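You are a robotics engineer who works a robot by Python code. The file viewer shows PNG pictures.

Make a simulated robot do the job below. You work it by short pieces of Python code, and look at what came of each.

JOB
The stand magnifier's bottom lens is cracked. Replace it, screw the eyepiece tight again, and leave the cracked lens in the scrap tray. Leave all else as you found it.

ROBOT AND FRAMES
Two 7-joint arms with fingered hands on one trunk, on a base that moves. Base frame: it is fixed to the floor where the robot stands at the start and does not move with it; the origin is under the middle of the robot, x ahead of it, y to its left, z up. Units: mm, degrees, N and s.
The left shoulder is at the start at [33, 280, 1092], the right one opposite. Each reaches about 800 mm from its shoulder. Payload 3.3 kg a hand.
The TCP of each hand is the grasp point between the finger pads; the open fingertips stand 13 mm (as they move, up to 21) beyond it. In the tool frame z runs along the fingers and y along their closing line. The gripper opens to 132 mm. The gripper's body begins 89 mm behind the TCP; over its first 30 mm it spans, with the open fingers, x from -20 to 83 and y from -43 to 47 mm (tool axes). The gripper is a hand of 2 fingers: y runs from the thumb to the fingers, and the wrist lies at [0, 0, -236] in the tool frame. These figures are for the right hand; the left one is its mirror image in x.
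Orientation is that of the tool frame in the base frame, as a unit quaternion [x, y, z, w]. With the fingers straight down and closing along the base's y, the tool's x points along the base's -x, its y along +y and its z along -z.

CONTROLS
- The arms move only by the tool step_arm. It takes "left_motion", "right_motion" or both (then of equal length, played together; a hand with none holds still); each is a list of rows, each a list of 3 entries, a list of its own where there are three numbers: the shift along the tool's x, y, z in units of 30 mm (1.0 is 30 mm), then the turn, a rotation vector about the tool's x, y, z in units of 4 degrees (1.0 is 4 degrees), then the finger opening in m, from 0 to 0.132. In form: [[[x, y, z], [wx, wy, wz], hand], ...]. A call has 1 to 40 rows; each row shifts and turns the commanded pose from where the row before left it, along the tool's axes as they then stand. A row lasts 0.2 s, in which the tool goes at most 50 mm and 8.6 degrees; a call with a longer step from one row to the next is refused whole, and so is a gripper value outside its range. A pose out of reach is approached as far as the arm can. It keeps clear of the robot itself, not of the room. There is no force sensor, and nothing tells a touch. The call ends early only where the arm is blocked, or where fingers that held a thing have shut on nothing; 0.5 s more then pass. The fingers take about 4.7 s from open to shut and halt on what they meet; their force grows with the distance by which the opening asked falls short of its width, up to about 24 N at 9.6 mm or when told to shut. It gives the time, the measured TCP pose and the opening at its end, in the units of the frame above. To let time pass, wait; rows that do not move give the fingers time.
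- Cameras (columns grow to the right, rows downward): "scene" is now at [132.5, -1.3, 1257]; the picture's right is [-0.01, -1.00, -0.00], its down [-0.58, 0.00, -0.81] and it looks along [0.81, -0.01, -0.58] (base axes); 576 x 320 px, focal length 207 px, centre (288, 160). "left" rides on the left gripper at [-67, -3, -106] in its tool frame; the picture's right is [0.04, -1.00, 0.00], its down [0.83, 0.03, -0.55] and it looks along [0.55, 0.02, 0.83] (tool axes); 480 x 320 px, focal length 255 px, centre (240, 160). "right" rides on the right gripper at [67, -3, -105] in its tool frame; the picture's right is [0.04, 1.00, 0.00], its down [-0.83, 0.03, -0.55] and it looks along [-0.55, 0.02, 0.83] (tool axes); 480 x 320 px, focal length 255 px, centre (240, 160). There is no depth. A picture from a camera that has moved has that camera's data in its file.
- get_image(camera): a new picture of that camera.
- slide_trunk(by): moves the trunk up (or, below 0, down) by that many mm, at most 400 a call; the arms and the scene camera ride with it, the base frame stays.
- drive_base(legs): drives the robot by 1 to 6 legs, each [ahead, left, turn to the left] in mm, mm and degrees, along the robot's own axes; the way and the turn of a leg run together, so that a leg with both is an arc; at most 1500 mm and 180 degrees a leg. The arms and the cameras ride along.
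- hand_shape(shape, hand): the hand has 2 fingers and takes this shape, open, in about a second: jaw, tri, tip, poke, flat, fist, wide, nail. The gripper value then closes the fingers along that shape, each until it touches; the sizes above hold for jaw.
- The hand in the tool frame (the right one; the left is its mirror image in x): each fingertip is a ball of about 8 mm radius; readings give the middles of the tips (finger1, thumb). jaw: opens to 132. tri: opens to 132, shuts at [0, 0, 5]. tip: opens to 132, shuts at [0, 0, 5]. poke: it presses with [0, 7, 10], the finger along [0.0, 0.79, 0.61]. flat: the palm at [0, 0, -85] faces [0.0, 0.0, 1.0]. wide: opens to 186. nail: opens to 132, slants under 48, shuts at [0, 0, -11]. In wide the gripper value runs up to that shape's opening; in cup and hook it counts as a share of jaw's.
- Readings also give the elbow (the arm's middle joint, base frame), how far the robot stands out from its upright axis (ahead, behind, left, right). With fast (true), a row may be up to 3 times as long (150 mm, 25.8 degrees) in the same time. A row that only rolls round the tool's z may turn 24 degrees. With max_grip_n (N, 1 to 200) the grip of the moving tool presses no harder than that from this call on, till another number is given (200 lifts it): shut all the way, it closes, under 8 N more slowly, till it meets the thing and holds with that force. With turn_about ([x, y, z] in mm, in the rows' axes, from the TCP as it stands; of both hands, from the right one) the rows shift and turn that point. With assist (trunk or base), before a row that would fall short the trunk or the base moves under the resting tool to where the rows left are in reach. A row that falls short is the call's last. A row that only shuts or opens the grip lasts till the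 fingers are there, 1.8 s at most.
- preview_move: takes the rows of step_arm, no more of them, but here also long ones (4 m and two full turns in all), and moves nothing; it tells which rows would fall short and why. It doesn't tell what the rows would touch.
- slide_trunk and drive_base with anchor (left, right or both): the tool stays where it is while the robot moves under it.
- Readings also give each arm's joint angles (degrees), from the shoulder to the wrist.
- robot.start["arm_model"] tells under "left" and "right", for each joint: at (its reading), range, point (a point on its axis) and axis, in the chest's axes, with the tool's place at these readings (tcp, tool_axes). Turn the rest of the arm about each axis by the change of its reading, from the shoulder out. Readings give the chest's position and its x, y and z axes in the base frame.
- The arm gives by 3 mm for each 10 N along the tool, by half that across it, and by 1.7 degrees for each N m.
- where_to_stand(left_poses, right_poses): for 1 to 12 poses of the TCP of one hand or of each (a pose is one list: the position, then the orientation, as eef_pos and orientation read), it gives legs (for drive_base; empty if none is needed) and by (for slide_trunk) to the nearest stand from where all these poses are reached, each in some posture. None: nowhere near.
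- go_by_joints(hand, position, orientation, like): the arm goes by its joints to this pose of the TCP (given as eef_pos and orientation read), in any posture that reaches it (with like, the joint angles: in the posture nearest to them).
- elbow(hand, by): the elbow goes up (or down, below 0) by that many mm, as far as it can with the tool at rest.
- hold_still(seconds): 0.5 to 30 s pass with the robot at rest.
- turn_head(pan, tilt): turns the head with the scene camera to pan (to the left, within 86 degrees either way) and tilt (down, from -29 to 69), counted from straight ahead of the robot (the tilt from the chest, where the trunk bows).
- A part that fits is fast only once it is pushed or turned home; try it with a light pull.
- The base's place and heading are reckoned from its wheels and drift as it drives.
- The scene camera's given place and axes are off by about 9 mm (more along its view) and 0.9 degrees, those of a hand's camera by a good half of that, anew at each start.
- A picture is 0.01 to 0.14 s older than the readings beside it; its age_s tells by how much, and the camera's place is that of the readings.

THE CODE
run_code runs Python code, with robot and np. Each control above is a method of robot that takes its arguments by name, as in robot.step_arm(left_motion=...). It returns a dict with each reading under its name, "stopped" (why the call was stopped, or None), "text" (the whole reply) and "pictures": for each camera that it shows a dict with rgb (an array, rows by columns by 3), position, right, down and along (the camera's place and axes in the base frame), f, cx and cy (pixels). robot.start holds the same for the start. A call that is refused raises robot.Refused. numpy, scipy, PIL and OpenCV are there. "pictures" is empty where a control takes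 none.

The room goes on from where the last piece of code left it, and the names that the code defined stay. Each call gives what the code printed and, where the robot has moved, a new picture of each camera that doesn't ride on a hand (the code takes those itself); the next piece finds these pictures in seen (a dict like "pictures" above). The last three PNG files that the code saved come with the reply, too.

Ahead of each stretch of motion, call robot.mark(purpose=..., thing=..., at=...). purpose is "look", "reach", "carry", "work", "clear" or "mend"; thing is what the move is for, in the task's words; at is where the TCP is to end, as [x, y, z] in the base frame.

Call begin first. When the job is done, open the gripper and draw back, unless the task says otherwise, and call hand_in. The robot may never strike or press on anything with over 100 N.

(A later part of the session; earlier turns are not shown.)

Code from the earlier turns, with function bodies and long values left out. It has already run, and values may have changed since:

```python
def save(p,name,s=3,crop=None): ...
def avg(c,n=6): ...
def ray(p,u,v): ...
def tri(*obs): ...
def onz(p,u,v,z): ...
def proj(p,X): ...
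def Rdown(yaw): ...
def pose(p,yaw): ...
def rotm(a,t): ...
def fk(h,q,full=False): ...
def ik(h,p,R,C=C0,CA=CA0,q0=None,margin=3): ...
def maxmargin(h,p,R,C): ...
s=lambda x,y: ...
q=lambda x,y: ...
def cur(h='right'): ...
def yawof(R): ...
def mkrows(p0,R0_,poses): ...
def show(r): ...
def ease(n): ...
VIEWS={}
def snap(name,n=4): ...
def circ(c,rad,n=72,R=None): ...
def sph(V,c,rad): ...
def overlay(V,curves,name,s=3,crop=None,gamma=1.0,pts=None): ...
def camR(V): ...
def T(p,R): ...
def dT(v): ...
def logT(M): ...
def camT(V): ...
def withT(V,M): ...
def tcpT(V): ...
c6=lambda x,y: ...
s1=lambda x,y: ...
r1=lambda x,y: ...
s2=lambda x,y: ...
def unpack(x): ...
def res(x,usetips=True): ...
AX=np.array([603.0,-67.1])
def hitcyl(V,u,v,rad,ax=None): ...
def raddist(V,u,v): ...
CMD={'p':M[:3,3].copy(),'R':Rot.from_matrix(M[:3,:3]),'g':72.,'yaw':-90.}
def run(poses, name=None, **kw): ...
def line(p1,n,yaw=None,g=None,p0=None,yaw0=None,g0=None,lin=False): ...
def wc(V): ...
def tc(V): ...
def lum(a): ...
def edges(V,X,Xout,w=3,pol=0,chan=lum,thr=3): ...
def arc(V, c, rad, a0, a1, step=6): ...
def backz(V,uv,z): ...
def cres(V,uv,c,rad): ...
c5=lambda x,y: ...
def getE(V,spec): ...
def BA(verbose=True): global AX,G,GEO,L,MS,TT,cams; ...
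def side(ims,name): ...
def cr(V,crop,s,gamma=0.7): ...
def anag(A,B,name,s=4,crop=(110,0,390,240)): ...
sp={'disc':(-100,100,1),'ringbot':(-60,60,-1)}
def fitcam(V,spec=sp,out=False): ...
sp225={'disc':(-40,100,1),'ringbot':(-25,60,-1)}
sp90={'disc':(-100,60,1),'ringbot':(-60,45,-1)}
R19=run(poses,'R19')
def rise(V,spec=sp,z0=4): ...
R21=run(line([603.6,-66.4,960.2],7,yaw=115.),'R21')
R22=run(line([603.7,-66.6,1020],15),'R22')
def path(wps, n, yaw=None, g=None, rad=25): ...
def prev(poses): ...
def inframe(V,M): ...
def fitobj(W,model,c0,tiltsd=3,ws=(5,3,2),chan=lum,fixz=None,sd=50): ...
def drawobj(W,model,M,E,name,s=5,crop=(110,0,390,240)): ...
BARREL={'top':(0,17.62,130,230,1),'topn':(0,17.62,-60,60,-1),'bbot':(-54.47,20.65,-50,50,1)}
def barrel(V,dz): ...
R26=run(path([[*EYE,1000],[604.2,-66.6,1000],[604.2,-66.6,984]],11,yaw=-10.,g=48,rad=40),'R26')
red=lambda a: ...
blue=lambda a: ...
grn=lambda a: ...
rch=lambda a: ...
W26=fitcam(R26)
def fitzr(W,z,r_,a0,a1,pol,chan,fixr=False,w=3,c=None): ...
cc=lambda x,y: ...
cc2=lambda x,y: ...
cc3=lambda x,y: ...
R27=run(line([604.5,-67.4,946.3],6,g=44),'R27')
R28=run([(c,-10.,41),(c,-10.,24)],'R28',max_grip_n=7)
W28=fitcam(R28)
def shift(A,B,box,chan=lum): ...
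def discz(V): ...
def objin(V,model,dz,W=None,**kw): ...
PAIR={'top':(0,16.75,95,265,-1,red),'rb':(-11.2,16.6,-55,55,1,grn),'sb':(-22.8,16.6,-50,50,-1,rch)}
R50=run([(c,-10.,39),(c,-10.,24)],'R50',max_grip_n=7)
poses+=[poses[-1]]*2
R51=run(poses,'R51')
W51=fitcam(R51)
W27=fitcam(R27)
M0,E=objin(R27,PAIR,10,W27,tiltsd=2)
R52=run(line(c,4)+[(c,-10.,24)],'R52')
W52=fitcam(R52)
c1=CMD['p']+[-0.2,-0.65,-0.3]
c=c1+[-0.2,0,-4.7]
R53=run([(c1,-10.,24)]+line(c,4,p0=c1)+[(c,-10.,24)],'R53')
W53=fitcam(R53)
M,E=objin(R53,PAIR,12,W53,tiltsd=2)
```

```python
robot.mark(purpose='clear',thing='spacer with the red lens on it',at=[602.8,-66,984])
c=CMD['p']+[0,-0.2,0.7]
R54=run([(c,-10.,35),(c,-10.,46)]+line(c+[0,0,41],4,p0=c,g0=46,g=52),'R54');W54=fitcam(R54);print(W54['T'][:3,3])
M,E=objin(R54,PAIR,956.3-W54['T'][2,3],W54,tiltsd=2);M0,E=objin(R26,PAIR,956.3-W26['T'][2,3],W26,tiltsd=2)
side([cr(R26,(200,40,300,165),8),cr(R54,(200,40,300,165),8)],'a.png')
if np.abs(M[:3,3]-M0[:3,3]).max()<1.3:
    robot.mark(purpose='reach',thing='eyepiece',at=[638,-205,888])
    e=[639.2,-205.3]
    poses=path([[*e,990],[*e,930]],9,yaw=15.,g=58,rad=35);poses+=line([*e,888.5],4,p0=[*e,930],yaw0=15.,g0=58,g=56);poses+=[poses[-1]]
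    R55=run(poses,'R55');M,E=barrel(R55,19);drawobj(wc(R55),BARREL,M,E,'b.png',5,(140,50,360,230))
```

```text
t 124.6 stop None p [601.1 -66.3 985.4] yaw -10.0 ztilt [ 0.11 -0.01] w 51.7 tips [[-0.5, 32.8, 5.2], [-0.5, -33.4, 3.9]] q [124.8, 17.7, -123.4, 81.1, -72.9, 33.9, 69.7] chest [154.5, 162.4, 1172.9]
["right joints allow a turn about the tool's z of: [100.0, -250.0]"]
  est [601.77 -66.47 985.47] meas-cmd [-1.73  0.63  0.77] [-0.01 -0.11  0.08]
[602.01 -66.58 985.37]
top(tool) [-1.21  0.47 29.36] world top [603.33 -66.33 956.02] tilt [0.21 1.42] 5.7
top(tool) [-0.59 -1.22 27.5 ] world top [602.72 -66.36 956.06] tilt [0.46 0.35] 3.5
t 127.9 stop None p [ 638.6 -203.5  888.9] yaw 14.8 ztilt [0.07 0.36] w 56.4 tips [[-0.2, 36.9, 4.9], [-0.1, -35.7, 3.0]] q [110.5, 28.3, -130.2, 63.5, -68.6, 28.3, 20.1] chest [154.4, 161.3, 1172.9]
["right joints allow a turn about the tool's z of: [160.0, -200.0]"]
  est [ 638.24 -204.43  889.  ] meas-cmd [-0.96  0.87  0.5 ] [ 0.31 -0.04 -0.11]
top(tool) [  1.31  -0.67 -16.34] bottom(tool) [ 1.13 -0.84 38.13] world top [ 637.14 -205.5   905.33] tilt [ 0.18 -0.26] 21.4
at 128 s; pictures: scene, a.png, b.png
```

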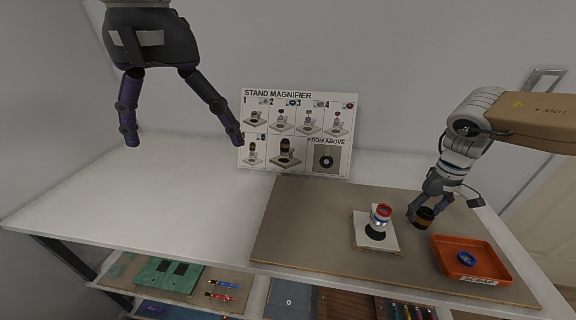

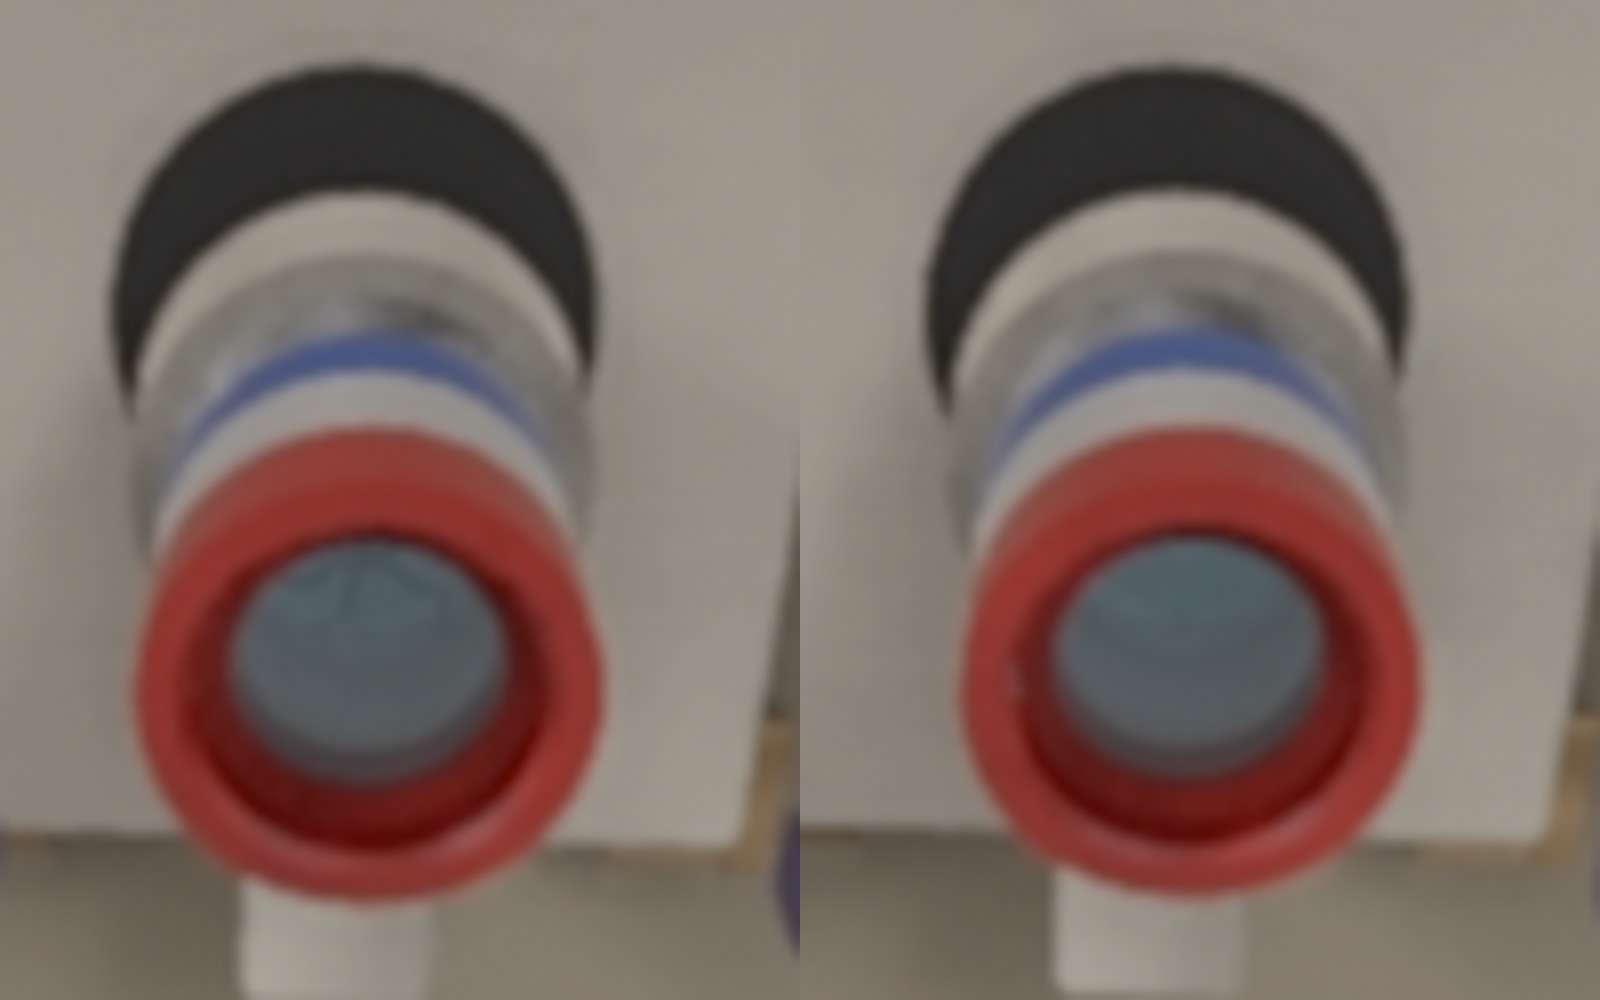

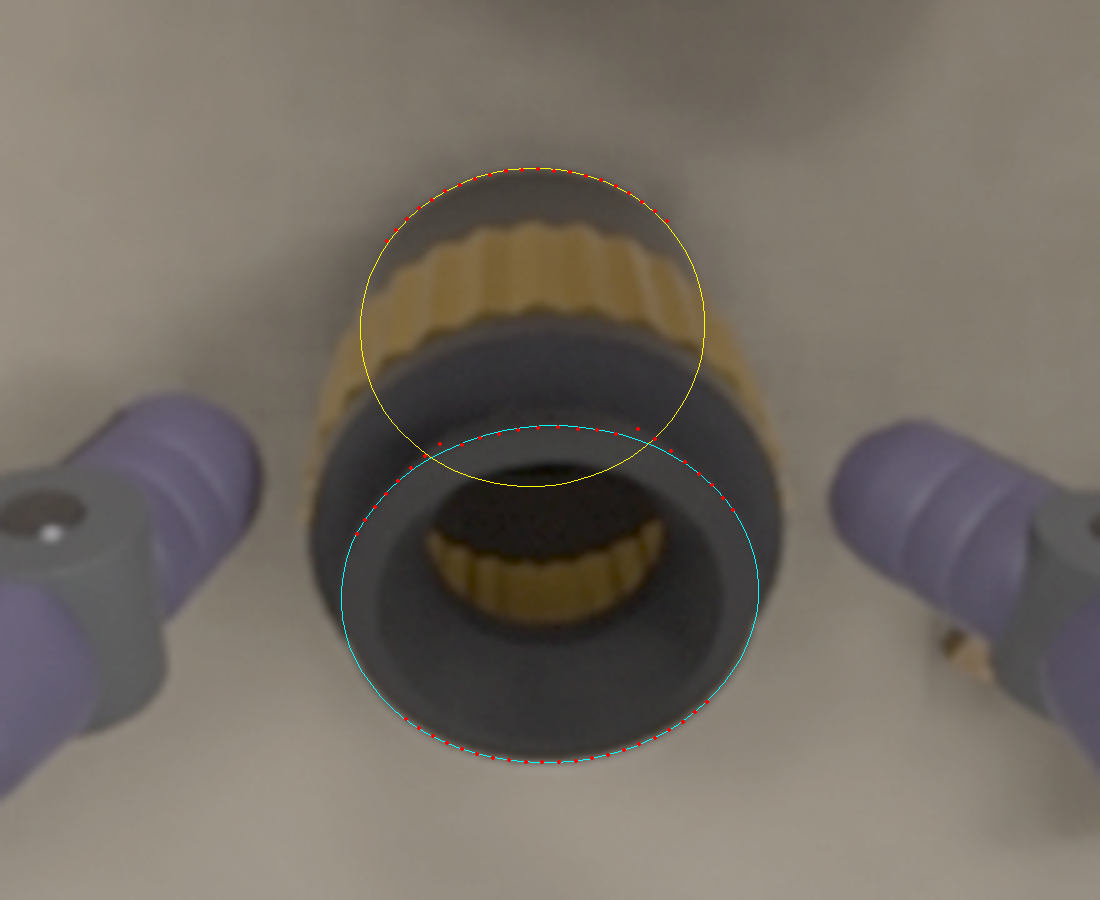

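```python
c=CMD['p']+[-1.0,-0.8,-2]
R56=run([(c,15.,52),(c,15.,30)],'R56',max_grip_n=15);barrel(R56,19)
assert 37<R56['w']<46
robot.mark(purpose='carry',thing='eyepiece',at=[603,-66.3,956])
poses=path([[c[0],c[1],1018],[604.3,-66.9,1018],[604.3,-66.9,999]],18,yaw=118.,rad=45);poses+=[poses[-1]]*2;t=prev(poses);assert 'every row' in t,t
R57=run(poses,'R57')
sp115={'disc':(-90,35,1),'ringbot':(-60,20,-1)}
def bpose(V,spec=sp115,dz=18.5):
    W=fitcam(V,spec);print('tcp',W['T'][:3,3]);M,E=objin(V,BARREL,dz,W);print('bottom',(M@[0,0,-54.47,1])[:3]);return W,M,E
W,M,E=bpose(R57);drawobj(W,BARREL,M,E,'a.png',6,(150,30,350,220))
print('ref R21');bpose(R21);print('ref R22');W22b,_,_=bpose(R22,dz=12)
```

```text
t 128.9 stop None p [ 637.1 -205.4  886.7] yaw 14.8 ztilt [0.07 0.36] w 42.5 tips [[-0.2, 26.8, 4.8], [0.2, -29.8, 4.1]] q [110.3, 28.8, -130.0, 64.0, -68.3, 27.8, 20.3] chest [154.5, 161.2, 1172.9]
["right joints allow a turn about the tool's z of: [160.0, -200.0]"]
  est [ 637.22 -205.58  887.22] meas-cmd [-0.98  0.52  0.72] [ 0.31 -0.06 -0.11]
top(tool) [  0.28  -0.73 -19.47] bottom(tool) [ 0.2  -0.55 35.  ] world top [ 637.12 -206.46  906.68] tilt [ 0.52 -0.09] 23.3
t 133.0 stop None p [604.7 -67.5 998.9] yaw 118.2 ztilt [-0.2   0.12] w 42.3 tips [[-0.2, 26.8, 4.8], [0.2, -29.8, 4.1]] q [130.7, 14.4, -132.9, 81.9, -64.2, 41.2, -55.2] chest [154.8, 163.8, 1172.6]
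["right joints allow a turn about the tool's z of: [230.0, -120.0]"]
  est [603.99 -67.23 999.28] meas-cmd [-0.31 -0.33  0.28] [0.11 0.16 0.18]
tcp [603.46 -66.39 999.64]
top(tool) [  0.54  -0.63 -19.88] world top [ 604.33  -66.6  1019.52] tilt [-0.11  0.46] 19.8
bottom [603.9  -66.71 965.05]
ref R21
tcp [602.69 -65.87 960.04]
top(tool) [  1.08   0.18 -19.5 ] world top [602.96 -66.99 979.54] tilt [0.13 0.48] 21.4
bottom [602.5  -66.87 925.07]
ref R22
tcp [ 601.9   -65.2  1019.62]
top(tool) [  1.37   0.27 -11.91] world top [ 602.2   -66.57 1031.54] tilt [-0.55 -0.71] 29.0
bottom [602.87 -67.09 977.07]
at 133 s; pictures: scene, a.png
```

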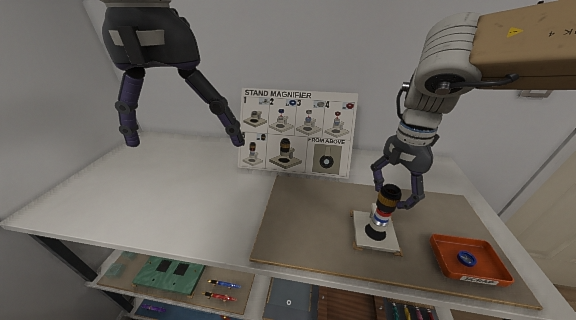

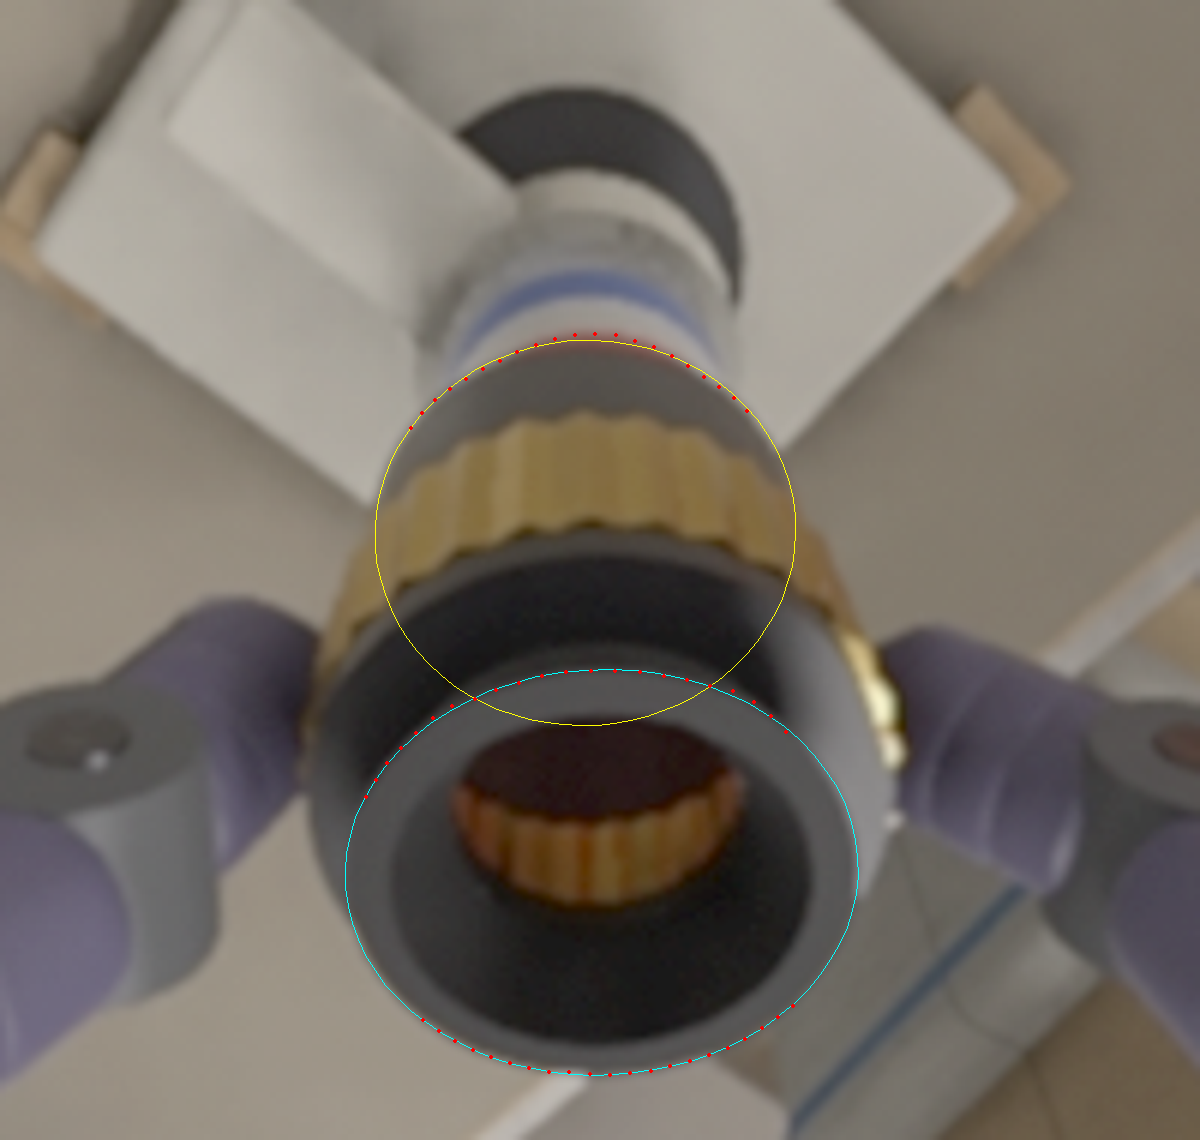

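```python
c=CMD['p']+[-0.6,-0.2,-7]
R58=run(line(c,3)+[(c,118.,30)],'R58');W,M,E=bpose(R58);print('bottom by grip',(W['T']@[0.2,-0.55,35,1])[:3])
gbox=(220,102,280,150);print(shift(R57,R58,gbox));drawobj(W,BARREL,M,E,'a.png',6,(150,30,350,220))
```

```text
t 133.9 stop None p [602.1 -65.4 993.3] yaw 118.2 ztilt [-0.04  0.16] w 42.3 tips [[-0.2, 26.8, 4.8], [0.2, -29.8, 4.1]] q [129.9, 14.8, -132.5, 82.7, -63.8, 40.0, -54.3] chest [154.9, 163.7, 1172.6]
["right joints allow a turn about the tool's z of: [230.0, -120.0]"]
  est [601.95 -65.92 993.99] meas-cmd [-1.75  1.18  1.99] [0.12 0.02 0.15]
tcp [602.45 -65.8  993.89]
top(tool) [  0.37  -0.61 -19.62] world top [ 603.17  -65.88 1013.52] tilt [0.23 0.33] 9.3
bottom [602.85 -65.66 959.05]
bottom by grip [603.03 -65.65 958.89]
[-0.04  0.01]
at 134 s; pictures: scene, a.png
```

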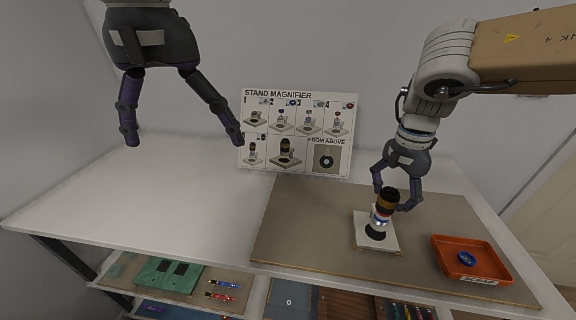

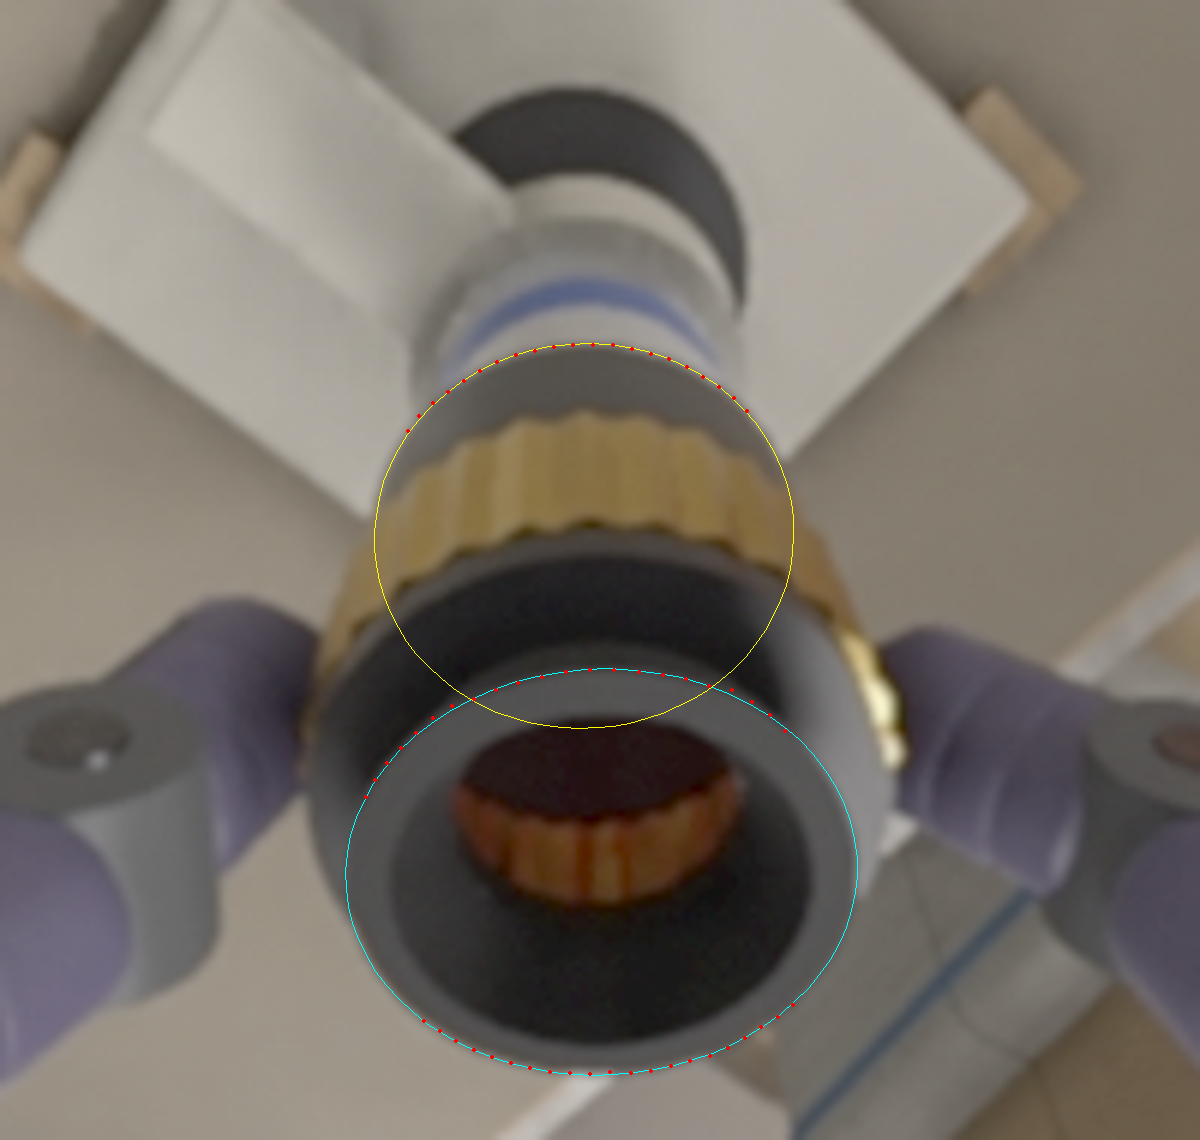

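```python
TG=np.array([602.95,-66.3]);Vp=R58;b=(W['T']@[0.2,-0.55,35,1])[:3]
for dz,n in((6,4),(9,4),(10,4),(8,4)):
    c=CMD['p']+np.r_[np.clip((TG-b[:2])*0.7,-.8,.8),-dz]
    ps=line(c,n);ps[0]=(np.r_[c[:2],ps[0][0][2]],118.,30);ps[1]=(np.r_[c[:2],ps[1][0][2]],118.,30)
    V=run(ps);W=fitcam(V,sp115);b=(W['T']@[0.2,-0.55,35,1])[:3];s_=shift(R58,V,gbox);lag=W['T'][2,3]-c[2]
    print('>>> bottom',b,'lag %.1f'%lag,'inhand',s_)
    if lag>2.8 or np.abs(s_).max()>0.8: break
R59=V;W,M,E=bpose(R59);drawobj(W,BARREL,M,E,'a.png',6,(150,30,350,220))
```

```text
t 135.0 stop None p [601.3 -68.  987. ] yaw 118.2 ztilt [-0.2   0.12] w 42.3 tips [[-0.2, 26.8, 4.8], [0.2, -29.8, 4.1]] q [129.2, 15.0, -132.5, 83.0, -63.4, 39.2, -54.1] chest [154.9, 163.7, 1172.6]
["right joints allow a turn about the tool's z of: [230.0, -120.0]"]
  est [602.13 -67.61 987.06] meas-cmd [-1.52 -0.06  1.06] [0.1  0.14 0.14]
>>> bottom [603.33 -66.54 952.2 ] lag 1.2 inhand [-0.02 -0.02]
t 136.1 stop None p [602.8 -67.  977.3] yaw 118.0 ztilt [-0.2   0.12] w 42.3 tips [[-0.2, 26.8, 4.8], [0.2, -29.8, 4.1]] q [126.2, 16.5, -128.2, 82.5, -67.4, 35.8, -55.8] chest [154.9, 163.7, 1172.7]
["right joints allow a turn about the tool's z of: [230.0, -120.0]"]
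  est [602.39 -67.12 977.7 ] meas-cmd [-0.98  0.26  0.7 ] [0.09 0.14 0.04]
>>> bottom [603.01 -66.41 942.79] lag 0.8 inhand [0.   0.01]
t 137.1 stop None p [602.  -66.2 967.3] yaw 118.2 ztilt [-0.1   0.06] w 42.3 tips [[-0.2, 26.8, 4.8], [0.2, -29.8, 4.1]] q [125.0, 17.0, -128.0, 83.4, -66.7, 34.2, -55.0] chest [155.0, 163.7, 1172.7]
["right joints allow a turn about the tool's z of: [230.0, -120.0]"]
  est [602.02 -66.57 966.96] meas-cmd [-1.31  0.74 -0.04] [0.06 0.11 0.12]
>>> bottom [602.12 -66.29 932.11] lag 0.1 inhand [0.   0.06]
t 138.1 stop None p [602.4 -66.7 960.6] yaw 118.2 ztilt [-0.2   0.12] w 42.3 tips [[-0.2, 26.8, 4.8], [0.2, -29.8, 4.1]] q [124.0, 17.0, -128.0, 83.4, -66.1, 33.3, -54.6] chest [154.9, 163.7, 1172.7]
["right joints allow a turn about the tool's z of: [230.0, -120.0]"]
  est [602.37 -66.62 960.4 ] meas-cmd [-1.54  0.7   1.4 ] [0.08 0.14 0.09]
>>> bottom [602.68 -65.58 925.23] lag 1.2 inhand [ 0.02 -0.02]
tcp [602.21 -65.74 960.23]
top(tool) [  0.4   -0.6  -19.68] world top [602.99 -65.86 979.91] tilt [0.03 0.73] 19.3
bottom [602.3  -65.83 925.44]
at 138 s; pictures: scene, a.png
```

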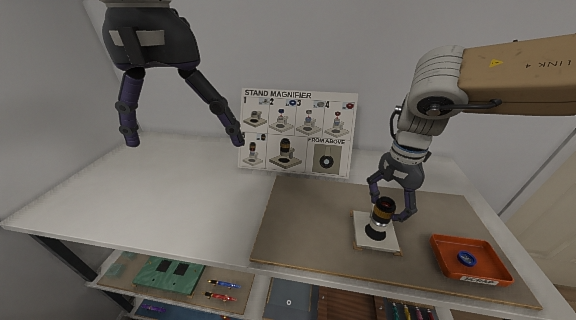

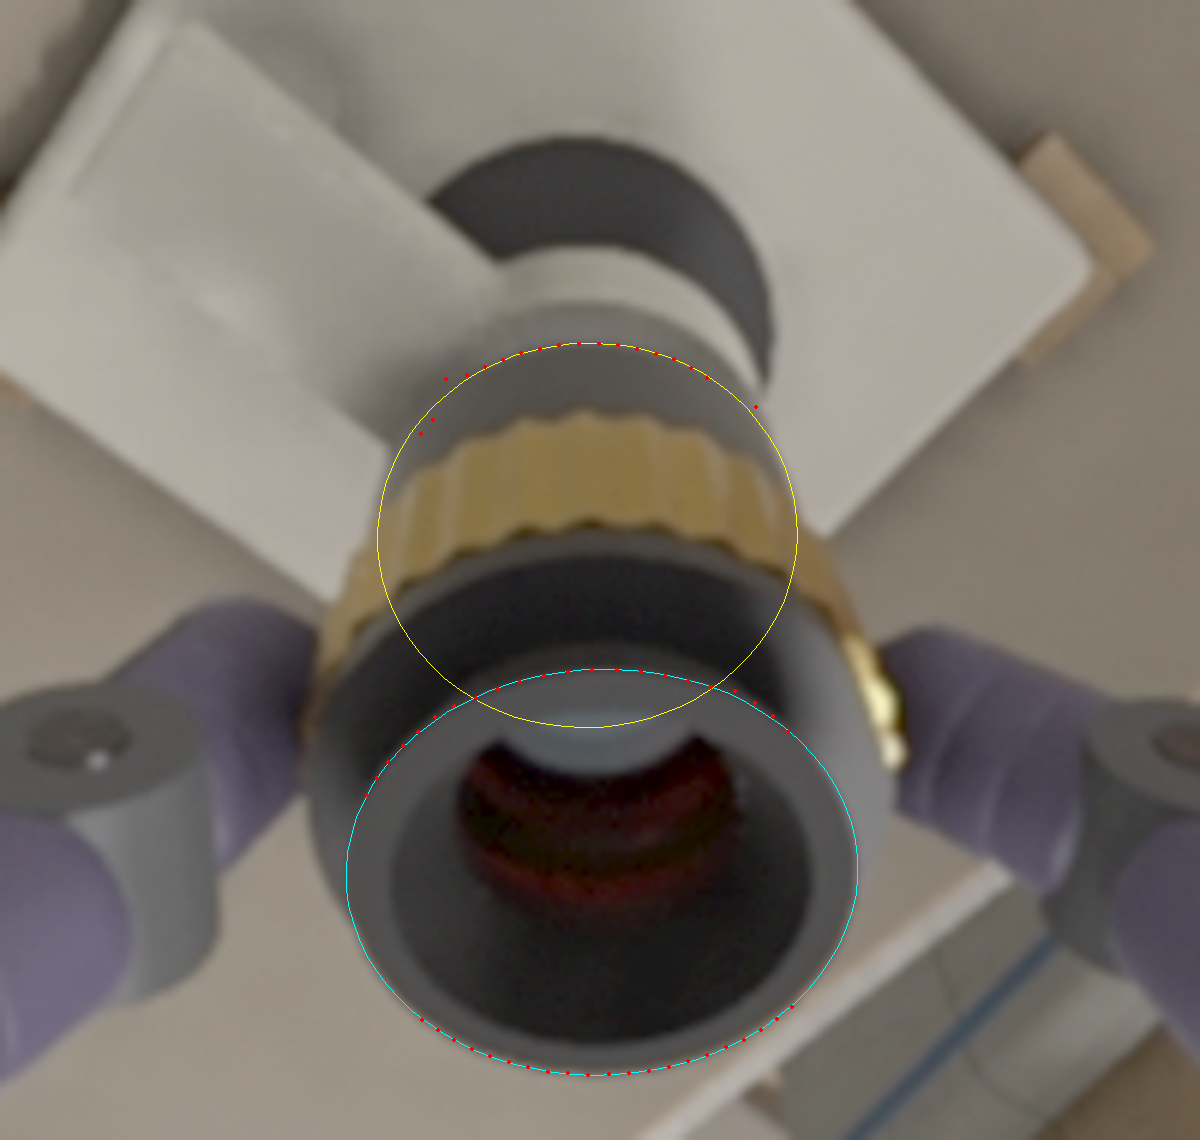

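```python
c=np.r_[CMD['p'][:2]+[0.15,-0.45],952.2]
R60=run(line(c,5)+[(c,118.,30)],'R60');W,M,E=bpose(R60);print(shift(R58,R60,gbox),rise(R60,sp115));drawobj(W,BARREL,M,E,'a.png',6,(150,30,350,220))
```

```text
t 139.4 stop None p [602.7 -67.9 954.7] yaw 118.2 ztilt [-0.04  0.16] w 42.4 tips [[-0.3, 27.9, 4.2], [0.2, -29.8, 4.1]] q [123.2, 17.2, -128.1, 83.4, -65.6, 32.6, -54.6] chest [154.3, 164.0, 1172.8]
["right joints allow a turn about the tool's z of: [230.0, -120.0]"]
  est [602.85 -67.8  953.84] meas-cmd [-1.22 -0.03  1.64] [0.06 0.04 0.12]
tcp [602.48 -66.27 953.75]
top(tool) [  1.22  -0.38 -21.37] world top [603.41 -67.21 975.12] tilt [-0.64 -0.78] 16.1
bottom [604.15 -67.81 920.66]
[0.45 0.73] (np.float64(3.32), array([602.48, -66.27, 953.75]))
at 139 s; pictures: scene, a.png
```

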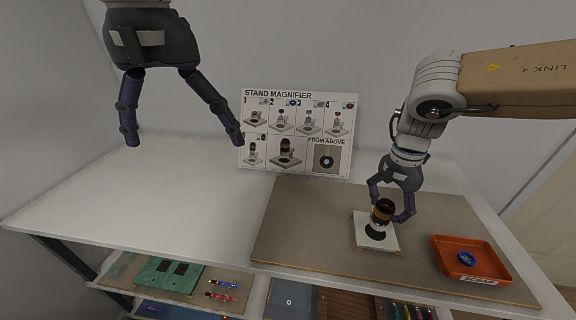

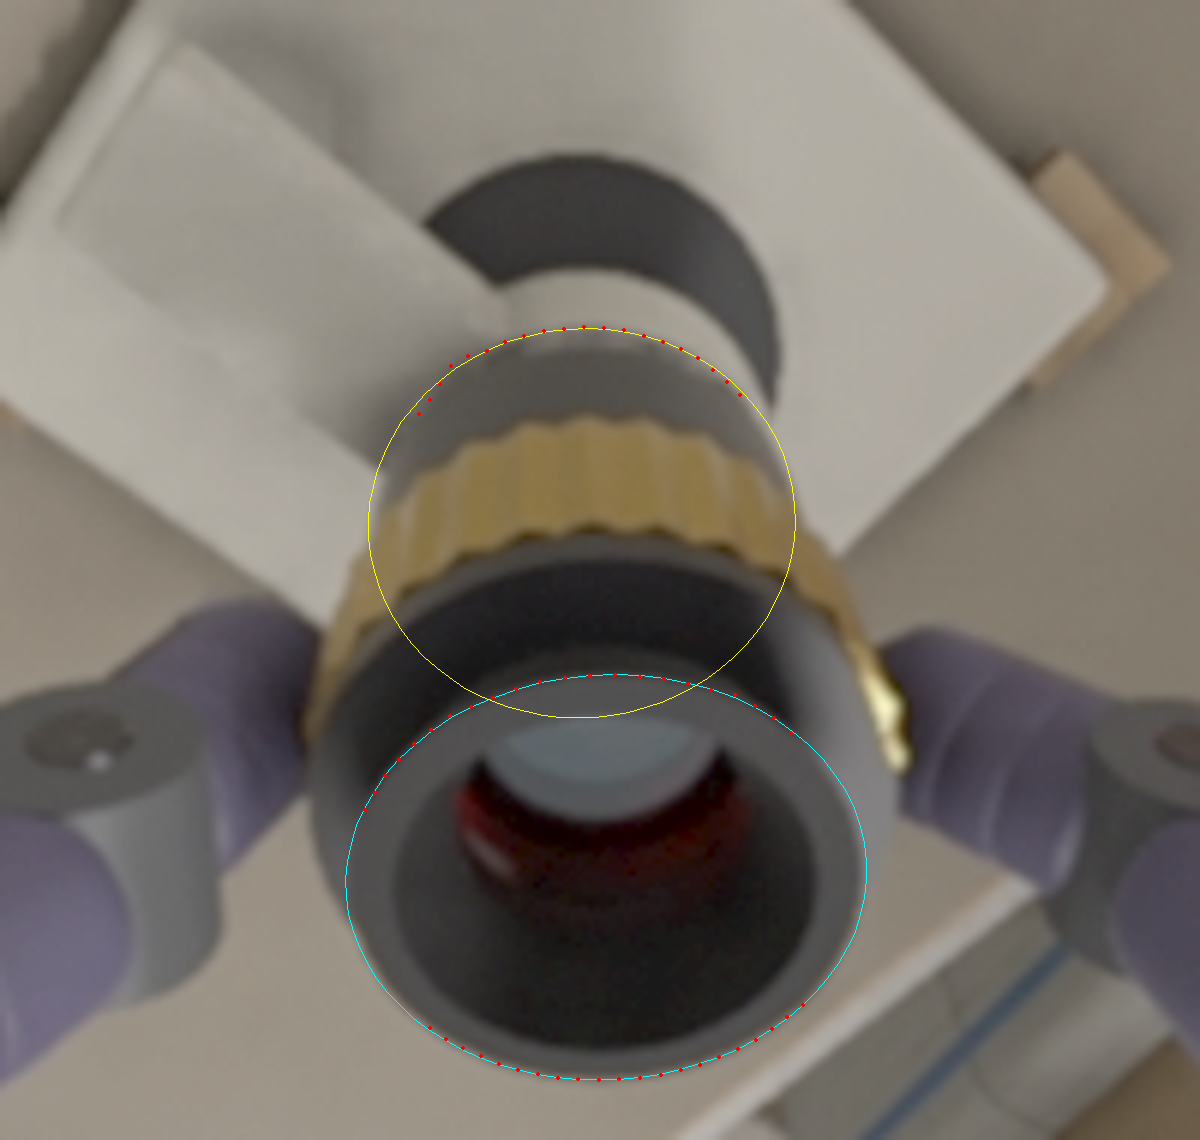

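```python
robot.mark(purpose='work',thing='eyepiece (screw tight)',at=[602.8,-66.3,951])
R61=run(line([604.0,-67.2,950.7],17,yaw=-100.),'R61');print(rise(R61),shift(R60,R61,gbox))
TURN=218
side([cr(R19,(130,0,370,230),3),cr(R61,(130,0,370,230),3)],'b.png')
```

```text
t 143.2 stop None p [603.6 -66.  953.6] yaw -100.0 ztilt [ 0.16 -0.01] w 42.3 tips [[0.6, 28.2, 4.0], [0.2, -29.8, 4.1]] q [117.6, 19.5, -117.4, 80.3, -76.0, 26.7, 158.6] chest [153.3, 162.4, 1172.4]
["right joints allow a turn about the tool's z of: [10.0, -340.0]"]
  est [603.2  -66.08 952.88] meas-cmd [-0.8   1.12  2.18] [ 0.01 -0.15 -0.01]
(np.float64(2.16), array([603.01, -66.68, 952.77])) [0.06 0.1 ]
at 143 s; pictures: scene, b.png
```

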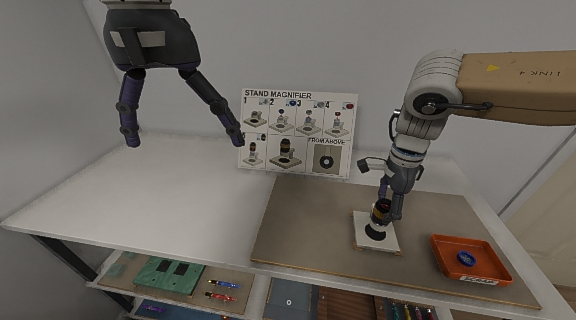

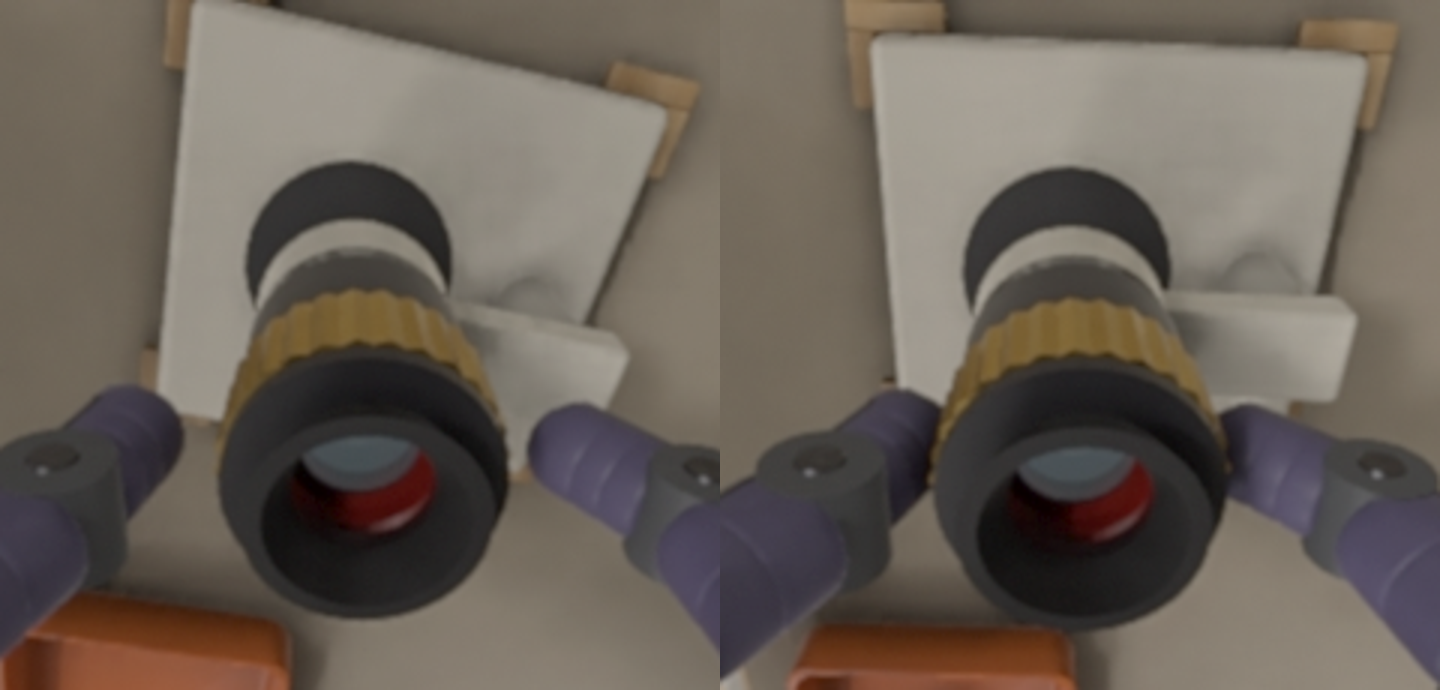

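```python
def windback(z,name):
    c=[604.0,-67.0,z];y0=CMD['yaw']
    return run([(c,y0,57)]+line(c,19,yaw=230.,p0=c,yaw0=y0,g0=57)+[(c,230.,30)],name)
R62=windback(952.8,'R62');print(rise(R62,sp225,2))
R63=run(line([604.0,-67.0,951.0],19,yaw=-100.),'R63');TURN+=330;print(TURN,rise(R63,z0=2),shift(R62,R63,gbox))
side([cr(R62,(130,0,370,230),3),cr(R63,(130,0,370,230),3)],'b.png')
```

```text
t 148.6 stop None p [603.4 -65.1 952.5] yaw -130.2 ztilt [0.36 0.04] w 41.4 tips [[-0.1, 27.6, 6.2], [0.2, -29.8, 4.1]] q [125.4, 16.3, -132.6, 85.5, -60.2, 33.9, -163.3] chest [154.2, 162.6, 1173.2]
["right joints allow a turn about the tool's z of: [340.0, -10.0]"]
  est [602.84 -65.87 952.01] meas-cmd [-1.16  1.13 -0.79] [ 0.04 -0.29 -0.13]
(np.float64(-0.22), array([602.48, -67.05, 951.82]))
t 152.8 stop None p [602.5 -66.6 951.7] yaw -100.1 ztilt [0.09 0.07] w 40.7 tips [[-0.1, 27.6, 6.2], [0.5, -28.2, 3.1]] q [117.4, 20.0, -116.8, 80.9, -76.5, 26.1, 158.8] chest [154.5, 162.8, 1172.9]
["right joints allow a turn about the tool's z of: [10.0, -340.0]"]
  est [602.61 -67.17 951.29] meas-cmd [-1.39 -0.17  0.29] [ 0.05  0.   -0.08]
548 (np.float64(1.38), array([602.31, -67.27, 950.85])) [ 1.07 -0.29]
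at 153 s; pictures: scene, b.png
```

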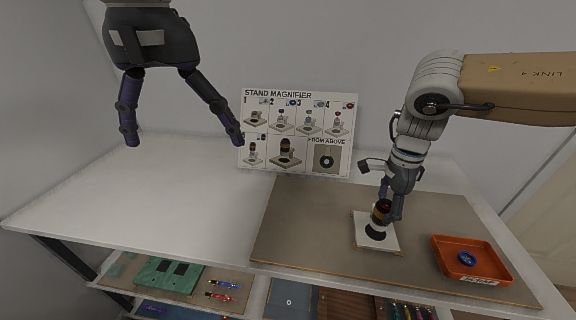

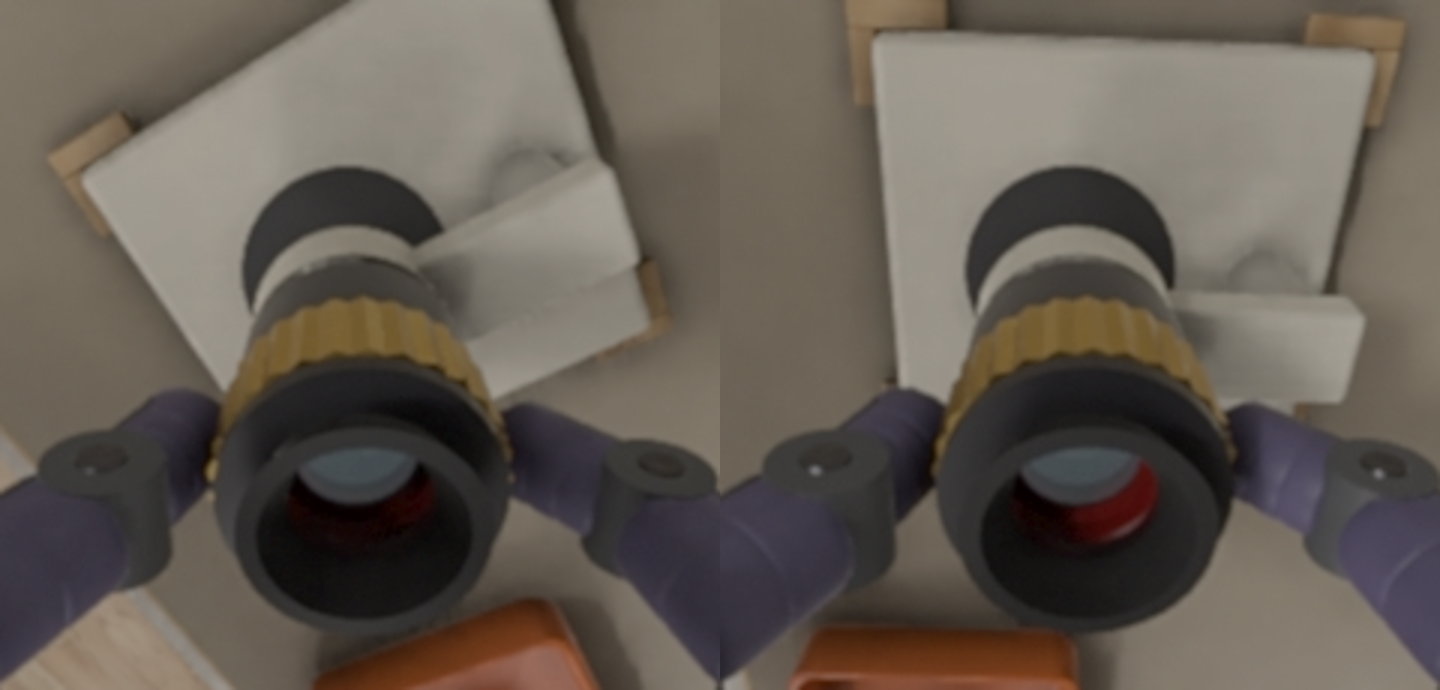

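```python
gold=lambda a:a[...,0].astype(float)
def knurl(V,spec,rs,N=None):
    W=fitcam(V,spec);z=958.6+rs
    e=edges(W,*arc(W,[*AX,z],22,-40,40,0.75),pol=1,w=5,chan=gold,thr=2)
    X,_=backz(W,e,z);d=X[:,:2]-AX;tx=W['T'][:2,0]
    a=np.arctan2(d[:,1],d[:,0])-np.arctan2(tx[1],tx[0]);a=(a+np.pi)%(2*np.pi)-np.pi;r_=np.linalg.norm(d,axis=1)
    out=[]
    for n in (range(18,40) if N is None else [N]):
        A=np.c_[np.ones_like(a),a,a*a,np.cos(n*a),np.sin(n*a)];x_,*_=np.linalg.lstsq(A,r_,rcond=None)
        out.append((round(float(np.std(A@x_-r_)),3),n,round(float(np.hypot(*x_[3:])),2),round(float(np.degrees(np.arctan2(x_[4],x_[3]))/n),2)))
    return min(out)
for n,s_,rs in(('R3',sp,0),('R4',sp,0),('R5',sp,.2),('R6',sp225,.9),('R8',sp,.9),('R11',sp225,1.8),('R12',sp,1.8),('R16',sp,2.6),('R19',sp,3.5),('R60',sp115,3.7),('R61',sp,3),('R62',sp225,3),('R63',sp,2)):print(n,knurl(VIEWS[n],s_,rs))
R64=windback(952.2,'R64')
R65=run(line([604.0,-67.0,950.3],19,yaw=-100.),'R65');TURN+=330;print(TURN,rise(R65,z0=1),shift(R64,R65,gbox),knurl(R64,sp225,2),knurl(R65,sp,1))
side([cr(R64,(130,0,370,230),3),cr(R65,(130,0,370,230),3)],'b.png')
```

```text
R3 (0.098, 31, 0.24, 2.2)
R4 (0.039, 31, 0.25, 2.45)
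R5 (0.035, 31, 0.26, 2.38)
R6 (0.078, 32, 0.22, 2.01)
R8 (0.127, 31, 0.21, 5.17)
R11 (0.086, 31, 0.22, 5.48)
R12 (0.129, 31, 0.21, -3.32)
R16 (0.12, 31, 0.22, 0.22)
R19 (0.143, 31, 0.21, 5.63)
R60 (0.029, 31, 0.24, 4.71)
R61 (0.068, 31, 0.27, 5.22)
R62 (0.11, 30, 0.23, 0.58)
R63 (0.099, 30, 0.26, 0.93)
t 158.1 stop None p [602.7 -67.2 952.4] yaw -130.3 ztilt [0.06 0.15] w 41.0 tips [[-0.1, 27.6, 6.2], [0.1, -29.4, 4.3]] q [125.3, 16.4, -132.6, 85.5, -60.3, 34.0, -163.3] chest [154.0, 162.5, 1173.3]
["right joints allow a turn about the tool's z of: [340.0, -10.0]"]
  est [602.47 -67.95 952.15] meas-cmd [-1.53 -0.95 -0.05] [ 0.13 -0.02 -0.26]
t 162.3 stop None p [601.9 -67.6 951.6] yaw -100.1 ztilt [-0.23  0.1 ] w 40.1 tips [[-0.1, 27.6, 6.2], [-0.6, -27.8, 5.2]] q [118.0, 19.7, -118.3, 80.7, -75.3, 27.2, 158.9] chest [153.8, 161.3, 1171.4]
["right joints allow a turn about the tool's z of: [10.0, -340.0]"]
  est [602.72 -68.26 951.39] meas-cmd [-1.28 -1.26  1.09] [ 0.08  0.24 -0.08]
878 (np.float64(0.8), array([602.5 , -68.27, 950.65])) [0.55 0.14] (0.049, 30, 0.25, -2.61) (0.094, 30, 0.21, -1.63)
at 162 s; pictures: scene, b.png
```

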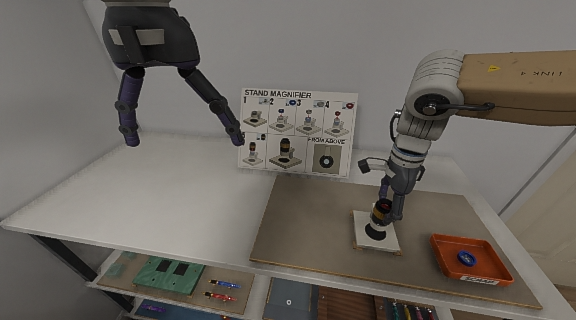

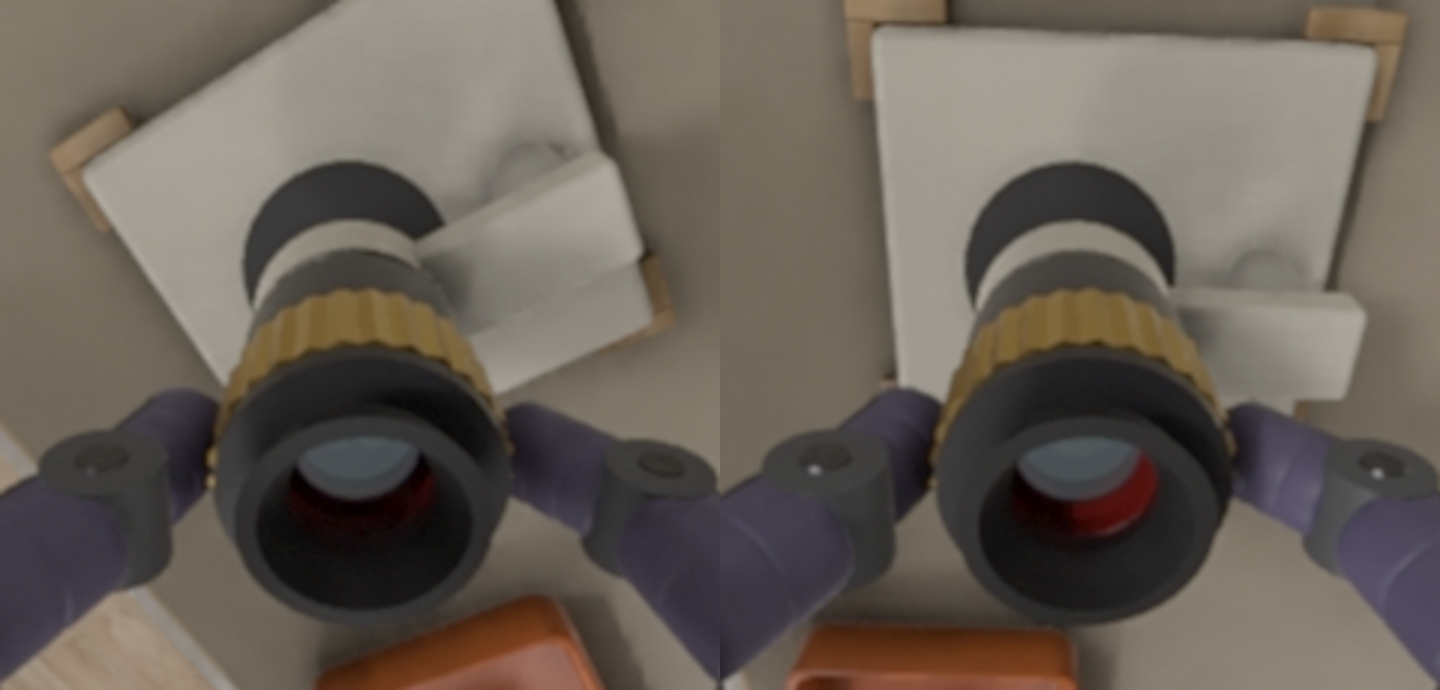

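```python
CX=[604.1,-66.0]
def windback(z,name,**kw):
    c=[*CX,z];y0=CMD['yaw']
    return run([(CMD['p']+[0,0,1],y0,57)]+line(c,19,yaw=230.,p0=CMD['p']+[0,0,1],yaw0=y0,g0=57)+[(c,230.,30)],name,**kw)
R66=windback(951.3,'R66');k0=knurl(R66,sp225,1.2,30);print(k0,fitcam(R66,sp225)['T'][:3,3])
for yw,n,z,s_ in((80.,9,950.3,sp90),(-10.,6,949.9,sp),(-100.,6,949.5,sp)):
    TURN+=CMD['yaw']-yw
    V=run(line([*CX,z],n,yaw=yw));k=knurl(V,s_,0.6,30);dk=(k[3]-k0[3]+6)%12-6;print('>>>',TURN,rise(V,s_,0.5),k,'slip %.1f'%dk)
    if abs(dk)>2: break
R67=V
side([cr(R66,(130,0,370,230),3),cr(R67,(130,0,370,230),3)],'b.png')
```

```text
t 168.3 stop None p [603.  -65.7 951.6] yaw -129.9 ztilt [0.26 0.25] w 41.7 tips [[-0.1, 27.6, 6.2], [0.0, -28.1, 3.8]] q [125.8, 15.9, -133.9, 85.8, -58.5, 34.5, -162.7] chest [153.6, 162.8, 1172.1]
["right joints allow a turn about the tool's z of: [340.0, -10.0]"]
  est [602.78 -66.2  951.07] meas-cmd [-1.32 -0.2  -0.23] [ 0.31 -0.22  0.03]
(0.065, 30, 0.24, 3.93) [602.57 -66.46 950.76]
t 170.6 stop None p [602.8 -66.2 950.3] yaw 79.6 ztilt [0.25 0.06] w 41.4 tips [[-0.1, 27.6, 6.2], [0.0, -28.1, 3.8]] q [119.4, 19.1, -120.9, 81.9, -72.5, 28.2, -19.2] chest [153.2, 162.2, 1170.5]
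["right joints allow a turn about the tool's z of: [190.0, -160.0]"]
  est [602.79 -66.54 949.77] meas-cmd [-1.31 -0.54 -0.53] [ 0.04 -0.22 -0.25]
>>> 1028.0 (np.float64(0.55), array([602.85, -65.56, 949.89])) (0.048, 30, 0.22, 3.97) slip 0.0
t 172.2 stop None p [602.8 -66.  950.1] yaw -10.2 ztilt [0. 0.] w 41.2 tips [[-0.1, 27.6, 6.2], [0.5, -28.7, 4.3]] q [118.4, 19.2, -119.4, 81.1, -74.0, 27.6, 69.9] chest [153.0, 162.3, 1171.0]
["right joints allow a turn about the tool's z of: [100.0, -250.0]"]
  est [603.21 -65.95 950.13] meas-cmd [-0.89  0.05  0.23] [ 0.01  0.02 -0.22]
>>> 1118.0 (np.float64(0.55), array([603.4 , -65.79, 949.99])) (0.047, 30, 0.24, 3.95) slip 0.0
t 173.7 stop None p [602.7 -66.2 949.9] yaw -100.3 ztilt [-0.09 -0.07] w 41.3 tips [[-0.1, 27.6, 6.2], [0.5, -28.7, 4.3]] q [117.4, 19.6, -117.1, 80.6, -76.1, 26.3, 159.1] chest [153.5, 162.0, 1170.4]
["right joints allow a turn about the tool's z of: [10.0, -340.0]"]
  est [602.74 -66.71 949.35] meas-cmd [-1.36 -0.71 -0.15] [-0.02  0.12 -0.29]
>>> 1208.0 (np.float64(-0.6), array([602.97, -66.58, 949.27])) (0.109, 30, 0.26, 3.87) slip -0.1
at 174 s; pictures: scene, b.png
```

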